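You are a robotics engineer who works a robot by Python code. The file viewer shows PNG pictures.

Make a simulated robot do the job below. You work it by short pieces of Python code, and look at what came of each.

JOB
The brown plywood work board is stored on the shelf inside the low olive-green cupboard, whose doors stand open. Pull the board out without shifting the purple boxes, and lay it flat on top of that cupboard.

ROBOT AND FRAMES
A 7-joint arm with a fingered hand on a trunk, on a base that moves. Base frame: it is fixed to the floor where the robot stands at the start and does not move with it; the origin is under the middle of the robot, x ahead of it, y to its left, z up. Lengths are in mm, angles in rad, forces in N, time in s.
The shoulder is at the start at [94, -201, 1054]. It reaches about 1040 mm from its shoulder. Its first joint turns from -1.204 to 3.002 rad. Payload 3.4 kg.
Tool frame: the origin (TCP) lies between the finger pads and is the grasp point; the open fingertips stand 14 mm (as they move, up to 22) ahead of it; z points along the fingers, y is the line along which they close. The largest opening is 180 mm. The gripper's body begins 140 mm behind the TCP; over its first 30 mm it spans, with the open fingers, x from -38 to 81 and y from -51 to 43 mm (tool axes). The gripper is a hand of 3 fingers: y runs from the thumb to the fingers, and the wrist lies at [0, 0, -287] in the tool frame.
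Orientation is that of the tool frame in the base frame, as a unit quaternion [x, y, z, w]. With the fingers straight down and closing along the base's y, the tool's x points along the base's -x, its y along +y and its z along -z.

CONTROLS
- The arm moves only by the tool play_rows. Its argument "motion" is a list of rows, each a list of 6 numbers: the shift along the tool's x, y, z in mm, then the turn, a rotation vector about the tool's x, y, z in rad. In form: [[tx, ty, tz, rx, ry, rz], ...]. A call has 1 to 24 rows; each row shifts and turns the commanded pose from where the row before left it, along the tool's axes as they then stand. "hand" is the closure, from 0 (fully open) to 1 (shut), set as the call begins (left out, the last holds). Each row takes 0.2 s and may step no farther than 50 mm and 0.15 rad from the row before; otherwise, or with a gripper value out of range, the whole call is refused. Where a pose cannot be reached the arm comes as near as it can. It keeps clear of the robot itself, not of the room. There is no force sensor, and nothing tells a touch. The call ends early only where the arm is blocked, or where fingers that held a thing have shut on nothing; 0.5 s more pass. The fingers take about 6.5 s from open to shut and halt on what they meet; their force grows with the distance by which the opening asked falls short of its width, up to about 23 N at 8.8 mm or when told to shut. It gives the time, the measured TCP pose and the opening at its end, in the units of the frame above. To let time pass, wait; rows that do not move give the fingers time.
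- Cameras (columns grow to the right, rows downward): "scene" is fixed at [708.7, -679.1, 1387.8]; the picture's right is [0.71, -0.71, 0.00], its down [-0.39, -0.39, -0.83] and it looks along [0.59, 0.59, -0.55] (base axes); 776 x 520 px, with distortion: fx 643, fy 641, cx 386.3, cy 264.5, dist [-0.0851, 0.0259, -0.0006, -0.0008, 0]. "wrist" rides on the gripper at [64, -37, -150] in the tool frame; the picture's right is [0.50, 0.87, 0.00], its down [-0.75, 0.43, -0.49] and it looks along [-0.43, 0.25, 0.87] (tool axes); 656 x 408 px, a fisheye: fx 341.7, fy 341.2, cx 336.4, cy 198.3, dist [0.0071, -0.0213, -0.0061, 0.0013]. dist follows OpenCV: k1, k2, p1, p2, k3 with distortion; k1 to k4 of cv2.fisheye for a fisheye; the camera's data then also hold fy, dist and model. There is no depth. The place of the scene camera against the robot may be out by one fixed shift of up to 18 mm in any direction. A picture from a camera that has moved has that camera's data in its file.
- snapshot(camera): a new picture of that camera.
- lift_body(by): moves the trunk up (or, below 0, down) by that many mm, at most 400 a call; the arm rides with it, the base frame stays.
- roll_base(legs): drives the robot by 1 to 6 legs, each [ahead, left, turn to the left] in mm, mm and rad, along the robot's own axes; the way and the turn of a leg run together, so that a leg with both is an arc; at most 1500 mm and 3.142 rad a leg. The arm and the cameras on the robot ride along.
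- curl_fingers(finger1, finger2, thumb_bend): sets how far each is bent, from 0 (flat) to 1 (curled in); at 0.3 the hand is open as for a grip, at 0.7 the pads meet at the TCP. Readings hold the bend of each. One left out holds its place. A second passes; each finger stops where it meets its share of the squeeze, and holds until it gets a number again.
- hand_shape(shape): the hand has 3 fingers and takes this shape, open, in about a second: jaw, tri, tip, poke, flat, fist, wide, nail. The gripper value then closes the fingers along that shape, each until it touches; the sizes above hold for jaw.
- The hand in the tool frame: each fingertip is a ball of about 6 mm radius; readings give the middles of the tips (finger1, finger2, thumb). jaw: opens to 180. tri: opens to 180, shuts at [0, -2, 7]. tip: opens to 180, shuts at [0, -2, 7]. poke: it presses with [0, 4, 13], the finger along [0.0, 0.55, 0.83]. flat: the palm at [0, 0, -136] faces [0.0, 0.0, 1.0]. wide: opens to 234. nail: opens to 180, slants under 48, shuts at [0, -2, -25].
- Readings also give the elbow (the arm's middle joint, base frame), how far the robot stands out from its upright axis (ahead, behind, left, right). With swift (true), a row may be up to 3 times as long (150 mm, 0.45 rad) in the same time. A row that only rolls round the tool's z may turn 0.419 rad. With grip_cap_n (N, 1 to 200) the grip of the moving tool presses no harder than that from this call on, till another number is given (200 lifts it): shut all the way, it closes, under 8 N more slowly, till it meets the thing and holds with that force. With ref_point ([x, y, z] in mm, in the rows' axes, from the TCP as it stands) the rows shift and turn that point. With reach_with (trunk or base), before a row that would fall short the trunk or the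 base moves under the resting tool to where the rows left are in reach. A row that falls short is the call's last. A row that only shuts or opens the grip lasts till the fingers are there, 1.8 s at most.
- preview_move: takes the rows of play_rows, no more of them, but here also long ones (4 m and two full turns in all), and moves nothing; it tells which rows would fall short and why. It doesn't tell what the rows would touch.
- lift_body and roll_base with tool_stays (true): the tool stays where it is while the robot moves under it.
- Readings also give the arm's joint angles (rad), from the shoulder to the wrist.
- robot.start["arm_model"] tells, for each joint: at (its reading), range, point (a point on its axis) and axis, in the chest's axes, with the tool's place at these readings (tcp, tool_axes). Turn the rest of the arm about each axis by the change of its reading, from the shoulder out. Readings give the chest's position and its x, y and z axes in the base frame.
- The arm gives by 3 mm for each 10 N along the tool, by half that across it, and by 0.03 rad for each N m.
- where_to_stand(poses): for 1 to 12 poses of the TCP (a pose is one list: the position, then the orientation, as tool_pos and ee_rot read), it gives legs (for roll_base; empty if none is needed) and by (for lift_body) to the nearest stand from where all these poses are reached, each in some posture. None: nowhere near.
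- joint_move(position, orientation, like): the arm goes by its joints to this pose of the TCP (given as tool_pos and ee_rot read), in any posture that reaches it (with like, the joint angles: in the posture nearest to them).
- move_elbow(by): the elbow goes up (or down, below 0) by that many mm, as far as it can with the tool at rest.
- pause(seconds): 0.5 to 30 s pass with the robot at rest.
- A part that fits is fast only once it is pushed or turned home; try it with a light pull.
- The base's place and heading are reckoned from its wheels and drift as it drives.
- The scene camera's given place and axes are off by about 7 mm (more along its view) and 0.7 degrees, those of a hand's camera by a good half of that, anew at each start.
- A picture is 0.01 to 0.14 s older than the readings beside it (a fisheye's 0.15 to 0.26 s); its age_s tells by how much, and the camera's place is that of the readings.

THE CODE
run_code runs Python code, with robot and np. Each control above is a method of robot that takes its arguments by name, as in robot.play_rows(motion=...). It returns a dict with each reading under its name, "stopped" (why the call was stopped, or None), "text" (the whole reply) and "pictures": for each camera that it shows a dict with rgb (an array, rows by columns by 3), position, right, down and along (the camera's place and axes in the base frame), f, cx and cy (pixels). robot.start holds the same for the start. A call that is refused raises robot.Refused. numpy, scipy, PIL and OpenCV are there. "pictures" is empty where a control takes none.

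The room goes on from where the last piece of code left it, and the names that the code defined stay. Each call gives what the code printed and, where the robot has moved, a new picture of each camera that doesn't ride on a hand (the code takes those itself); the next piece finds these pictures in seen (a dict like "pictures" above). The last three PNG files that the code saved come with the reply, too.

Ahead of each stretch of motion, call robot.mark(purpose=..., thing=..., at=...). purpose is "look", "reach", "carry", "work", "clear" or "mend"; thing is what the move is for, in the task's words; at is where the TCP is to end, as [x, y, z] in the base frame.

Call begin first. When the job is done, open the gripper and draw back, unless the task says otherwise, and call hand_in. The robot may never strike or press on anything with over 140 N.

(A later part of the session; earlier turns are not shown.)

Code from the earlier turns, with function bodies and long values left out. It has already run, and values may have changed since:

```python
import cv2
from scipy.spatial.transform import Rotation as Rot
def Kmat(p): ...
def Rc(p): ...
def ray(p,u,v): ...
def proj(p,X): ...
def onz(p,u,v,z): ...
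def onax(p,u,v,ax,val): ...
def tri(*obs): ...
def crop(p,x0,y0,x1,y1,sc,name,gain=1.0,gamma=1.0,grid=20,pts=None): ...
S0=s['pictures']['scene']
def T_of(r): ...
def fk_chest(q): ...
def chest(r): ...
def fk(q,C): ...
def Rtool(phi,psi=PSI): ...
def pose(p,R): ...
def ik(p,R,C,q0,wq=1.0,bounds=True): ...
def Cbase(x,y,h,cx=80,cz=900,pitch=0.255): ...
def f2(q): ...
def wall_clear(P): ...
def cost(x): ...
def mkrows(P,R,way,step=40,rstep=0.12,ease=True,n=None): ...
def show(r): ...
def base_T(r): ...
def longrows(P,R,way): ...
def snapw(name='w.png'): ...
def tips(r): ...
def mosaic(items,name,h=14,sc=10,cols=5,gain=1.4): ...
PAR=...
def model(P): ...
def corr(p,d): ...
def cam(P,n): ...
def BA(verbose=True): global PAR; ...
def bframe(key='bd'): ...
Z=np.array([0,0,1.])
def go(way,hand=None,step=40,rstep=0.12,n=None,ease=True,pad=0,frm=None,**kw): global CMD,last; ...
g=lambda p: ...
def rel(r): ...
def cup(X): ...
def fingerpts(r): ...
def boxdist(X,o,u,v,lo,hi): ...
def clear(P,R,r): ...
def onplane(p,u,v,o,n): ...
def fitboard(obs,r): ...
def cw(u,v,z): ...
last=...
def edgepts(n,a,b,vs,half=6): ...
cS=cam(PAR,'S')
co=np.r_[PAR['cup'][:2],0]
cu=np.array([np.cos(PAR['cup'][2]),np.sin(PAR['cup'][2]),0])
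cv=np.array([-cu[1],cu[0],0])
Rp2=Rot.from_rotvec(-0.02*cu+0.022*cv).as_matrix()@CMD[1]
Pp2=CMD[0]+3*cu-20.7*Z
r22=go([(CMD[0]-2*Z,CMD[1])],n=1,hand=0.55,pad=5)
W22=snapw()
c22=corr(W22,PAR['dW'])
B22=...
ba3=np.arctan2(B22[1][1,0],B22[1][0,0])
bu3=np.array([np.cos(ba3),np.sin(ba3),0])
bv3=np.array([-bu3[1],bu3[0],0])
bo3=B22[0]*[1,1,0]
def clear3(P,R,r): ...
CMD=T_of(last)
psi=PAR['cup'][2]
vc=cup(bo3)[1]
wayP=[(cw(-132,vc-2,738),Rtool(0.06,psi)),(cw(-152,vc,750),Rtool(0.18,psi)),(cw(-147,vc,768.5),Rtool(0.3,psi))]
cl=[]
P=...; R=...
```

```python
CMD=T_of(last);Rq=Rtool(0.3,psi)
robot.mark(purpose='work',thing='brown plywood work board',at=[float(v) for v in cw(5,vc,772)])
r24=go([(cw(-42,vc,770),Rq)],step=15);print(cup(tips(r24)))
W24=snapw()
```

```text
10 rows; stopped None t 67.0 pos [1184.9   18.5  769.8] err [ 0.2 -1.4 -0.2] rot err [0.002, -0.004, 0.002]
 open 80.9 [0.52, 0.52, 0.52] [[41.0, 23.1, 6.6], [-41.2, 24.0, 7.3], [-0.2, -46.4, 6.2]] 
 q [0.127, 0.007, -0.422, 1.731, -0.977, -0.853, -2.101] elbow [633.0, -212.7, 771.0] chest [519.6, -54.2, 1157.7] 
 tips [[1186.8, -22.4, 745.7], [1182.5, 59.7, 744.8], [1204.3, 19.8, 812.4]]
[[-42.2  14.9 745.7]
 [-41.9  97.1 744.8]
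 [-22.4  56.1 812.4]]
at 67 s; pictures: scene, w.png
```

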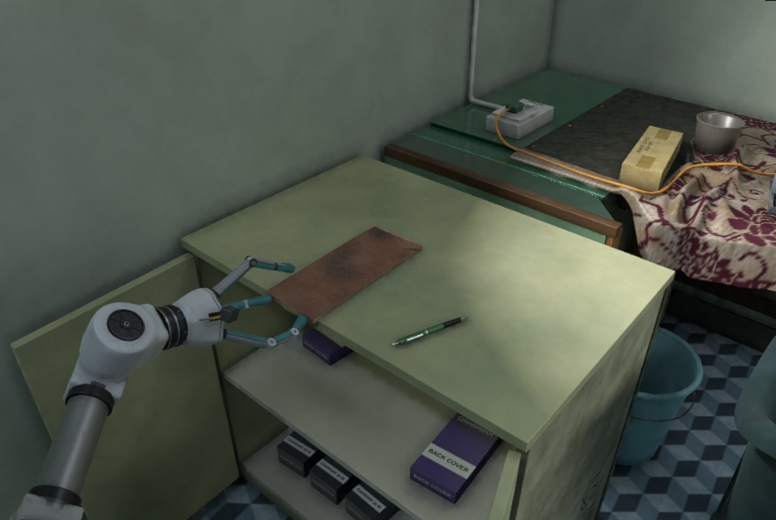

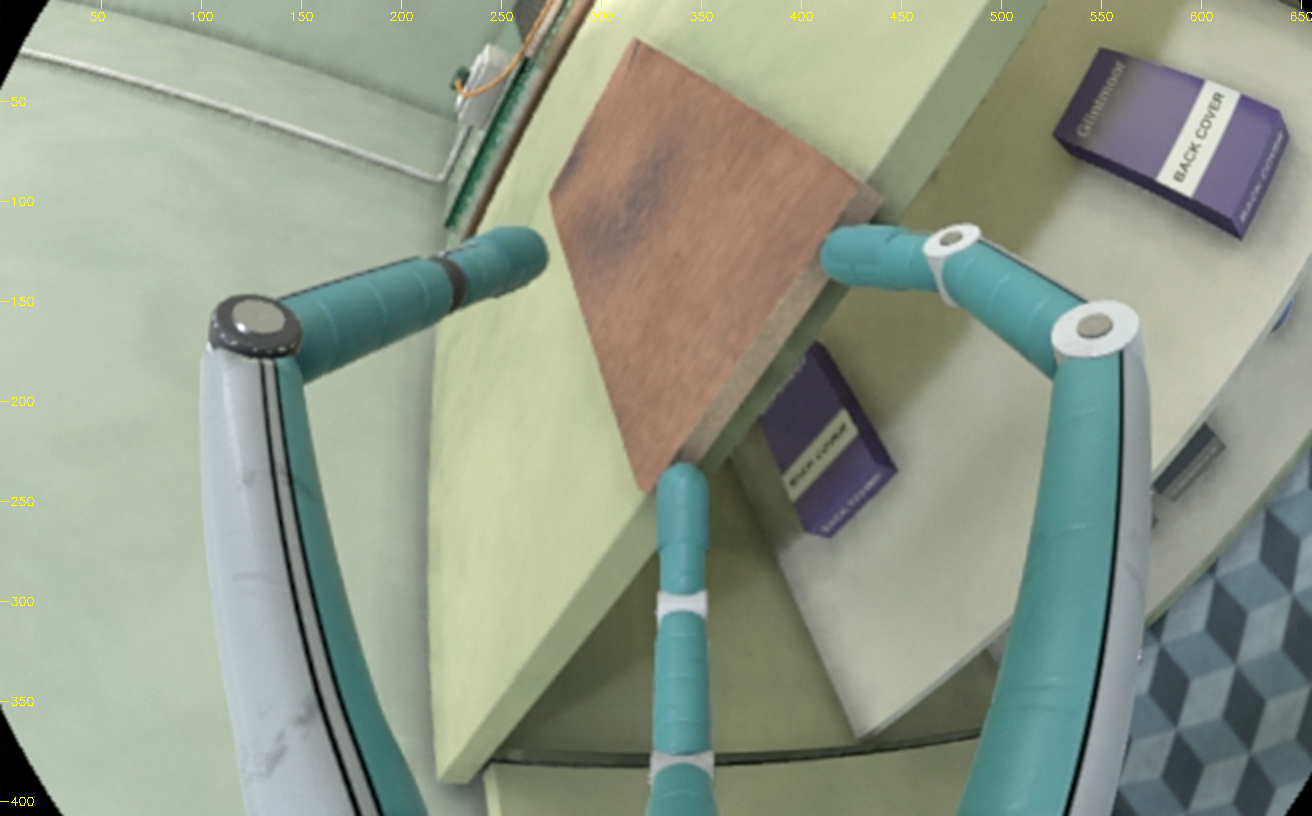

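```python
CMD=T_of(last)
r25=go([(cw(-30,vc,771.8),Rq),(cw(8,vc,772),Rq)],step=13);print(cup(tips(r25)))
W25=snapw()
```

```text
6 rows; stopped None t 68.6 pos [1232.2   23.8  772.2] err [-2.4  1.1  0.2] rot err [-0.004, 0.005, 0.001]
 open 80.9 [0.52, 0.52, 0.52] [[41.0, 23.1, 6.6], [-41.2, 24.0, 7.3], [-0.2, -46.4, 6.2]] 
 q [0.244, 0.016, -0.4, 1.621, -0.908, -0.841, -2.121] elbow [681.0, -201.8, 778.9] chest [520.0, -54.1, 1157.7] 
 tips [[1233.9, -17.3, 748.3], [1229.6, 64.8, 747.0], [1252.0, 25.3, 814.6]]
[[  5.1  17.5 748.3]
 [  5.4  99.7 747. ]
 [ 25.5  58.9 814.6]]
at 69 s; pictures: scene, w.png
```

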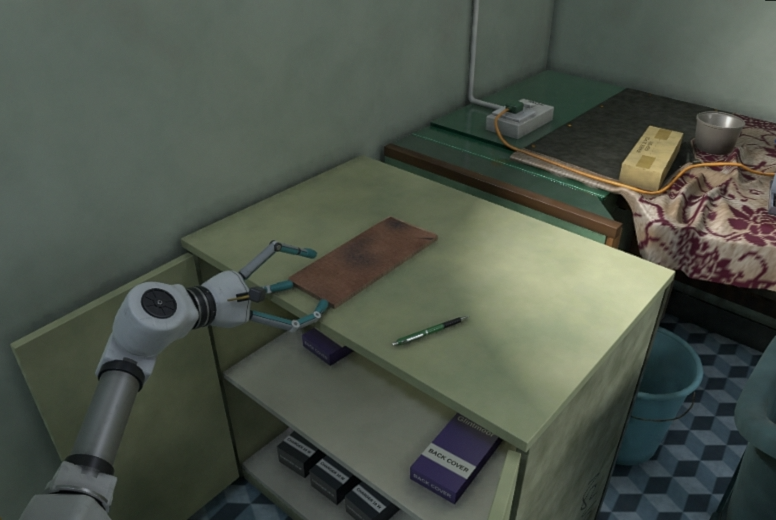

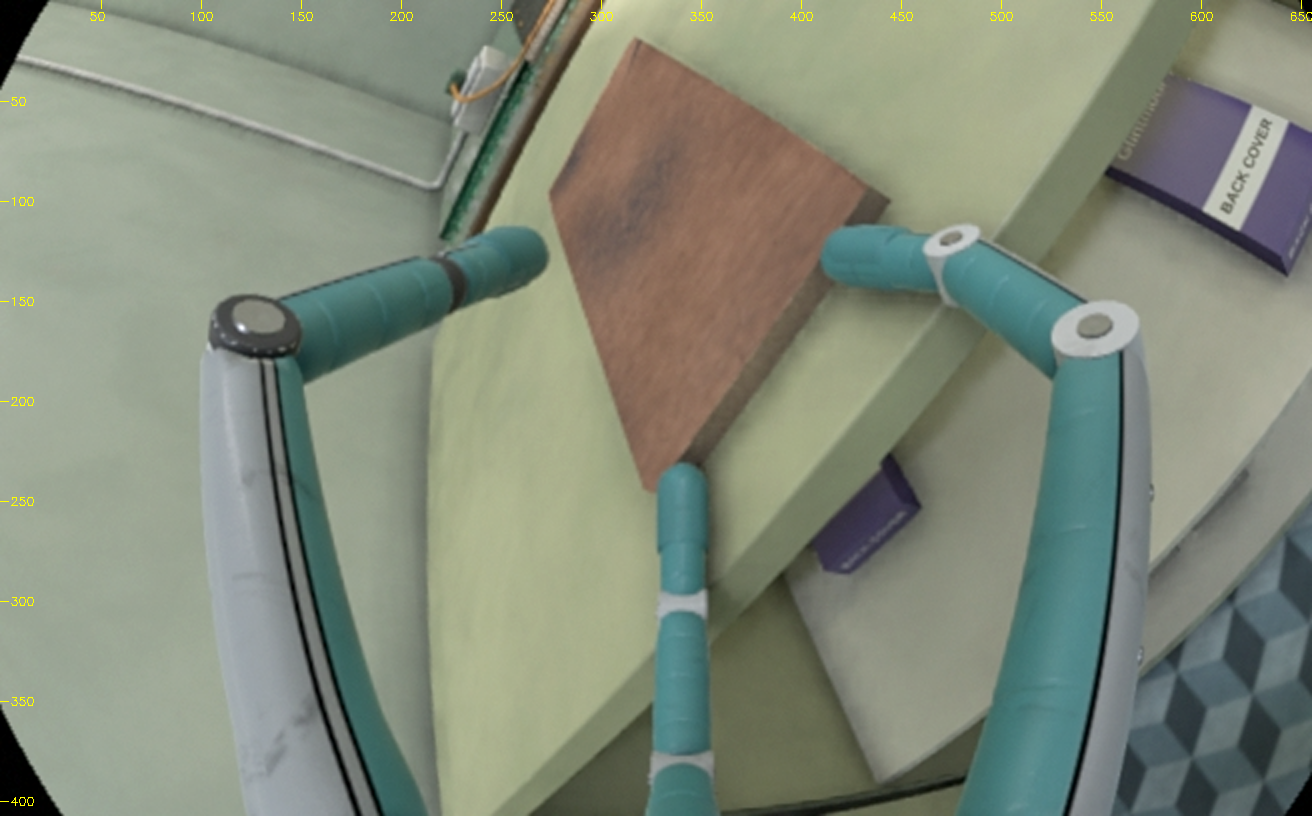

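```python
CMD=T_of(last)
Pf=cw(-170,10,840)
robot.mark(purpose='clear',thing='brown plywood work board',at=[float(v) for v in Pf])
r=go([(cw(-55,vc-12,797),Rq)],n=3)
r=go([(Pf,Rq)],hand=0.0,step=28)
W26=snapw()
```

```text
3 rows; stopped None t 69.8 pos [1173.6    6.7  796. ] err [ 1.2 -0.5 -1. ] rot err [0.003, 0.001, -0.008]
 open 80.9 [0.52, 0.52, 0.52] [[41.0, 23.1, 6.6], [-41.2, 24.0, 7.3], [-0.2, -46.4, 6.2]] 
 q [0.113, 0.012, -0.428, 1.831, -0.927, -0.916, -2.183] elbow [628.3, -213.2, 772.6] chest [520.3, -54.3, 1157.3] 
 tips [[1175.0, -34.2, 771.8], [1171.5, 47.9, 771.0], [1193.3, 7.7, 838.5]]
7 rows; stopped None t 72.1 pos [1062.1  -34.2  838.9] err [ 2.6  0.3 -1.1] rot err [0.004, 0.0, -0.007]
 open 180.1 [0.3, 0.3, 0.3] [[82.2, 49.5, 8.7], [-83.5, 47.8, 6.8], [-0.7, -95.5, 7.1]] 
 q [-0.148, 0.042, -0.517, 2.192, -1.007, -1.019, -2.264] elbow [540.0, -257.6, 777.8] chest [520.2, -53.7, 1158.2] 
 tips [[1059.8, -116.4, 788.7], [1050.4, 49.0, 791.6], [1097.1, -32.2, 928.0]]
at 72 s; pictures: scene, w.png
```

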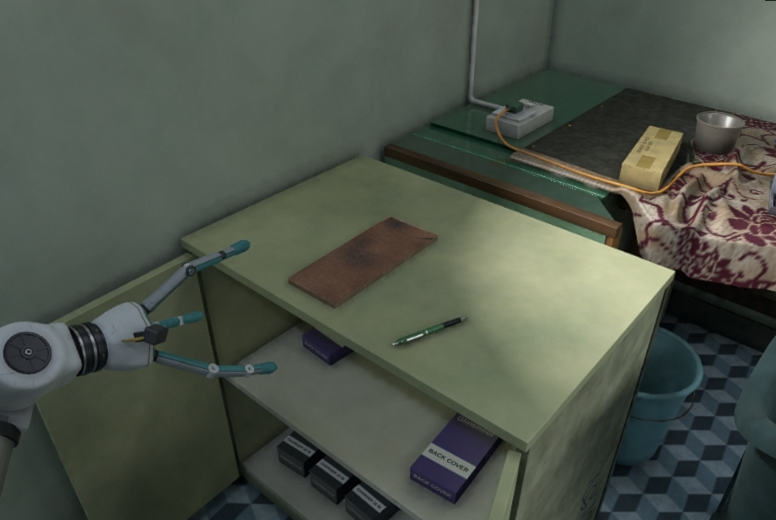

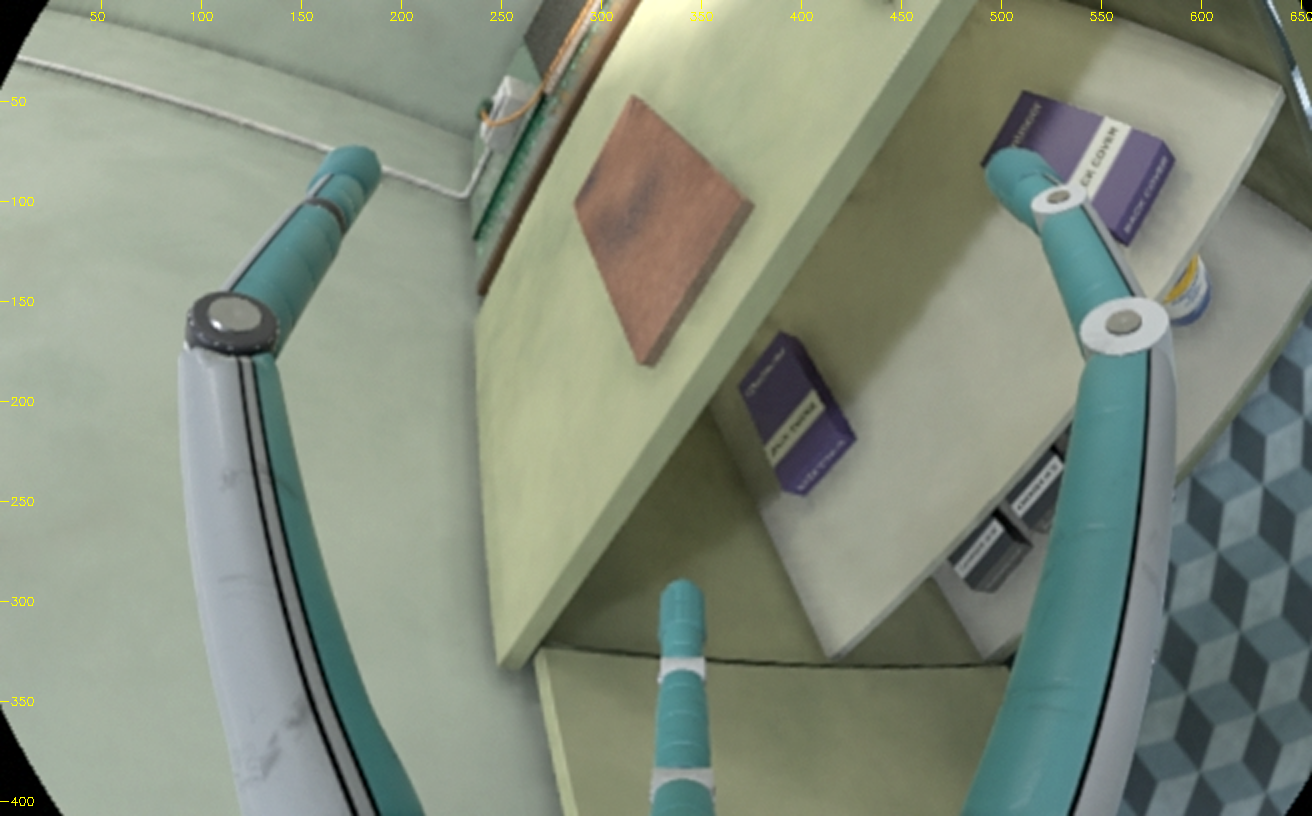

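```python
SF=seen['scene']
for n,(x0,y0,x1,y1) in {'left box':(298,330,350,368),'right box':(405,425,495,506),'pen':(385,312,472,350),'right door':(485,448,525,518),'chargers':(275,435,395,518)}.items():
    g=lambda p:cv2.cvtColor(p['rgb'][y0:y1,x0:x1],cv2.COLOR_RGB2GRAY).astype(np.float32)
    cc,Wm=cv2.findTransformECC(g(S0),g(SF),np.eye(2,3,dtype=np.float32),cv2.MOTION_TRANSLATION);print(n,round(cc,3),[round(float(v),2) for v in Wm[:,2]])
print([cup(onz(cS,*q,747.5)).round().tolist() for q in[(289,279),(335,307),(438,236),(391,217)]],'top spans u -21..503, v +-389')
crop(SF,170,140,690,520,2,'a.png',1.2,0.85,grid=50)
```

```text
left box 0.998 [-0.09, 0.04]
right box 0.999 [-0.04, 0.0]
pen 0.998 [-0.03, 0.01]
right door 0.999 [0.01, 0.04]
chargers 0.992 [0.06, 0.02]
[[18.0, 112.0, 748.0], [14.0, -5.0, 748.0], [302.0, 3.0, 748.0], [299.0, 120.0, 748.0]] top spans u -21..503, v +-389
at 72 s; pictures: a.png
```

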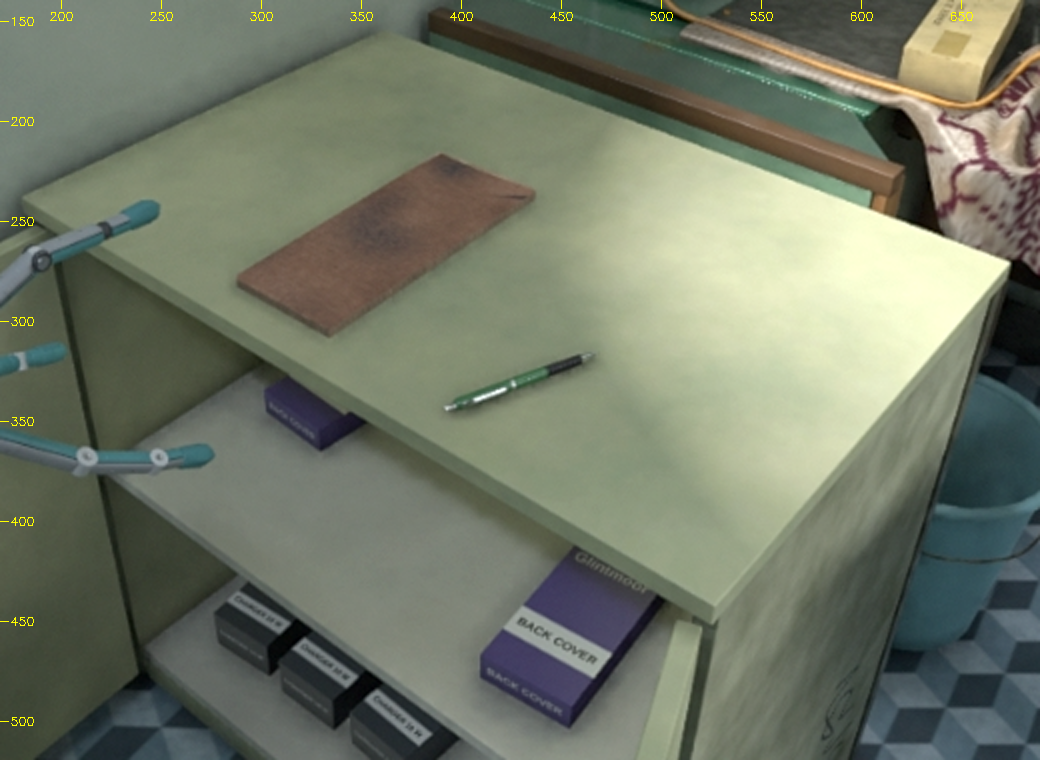

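Request:
hand_in()

```text
Handed in.
```

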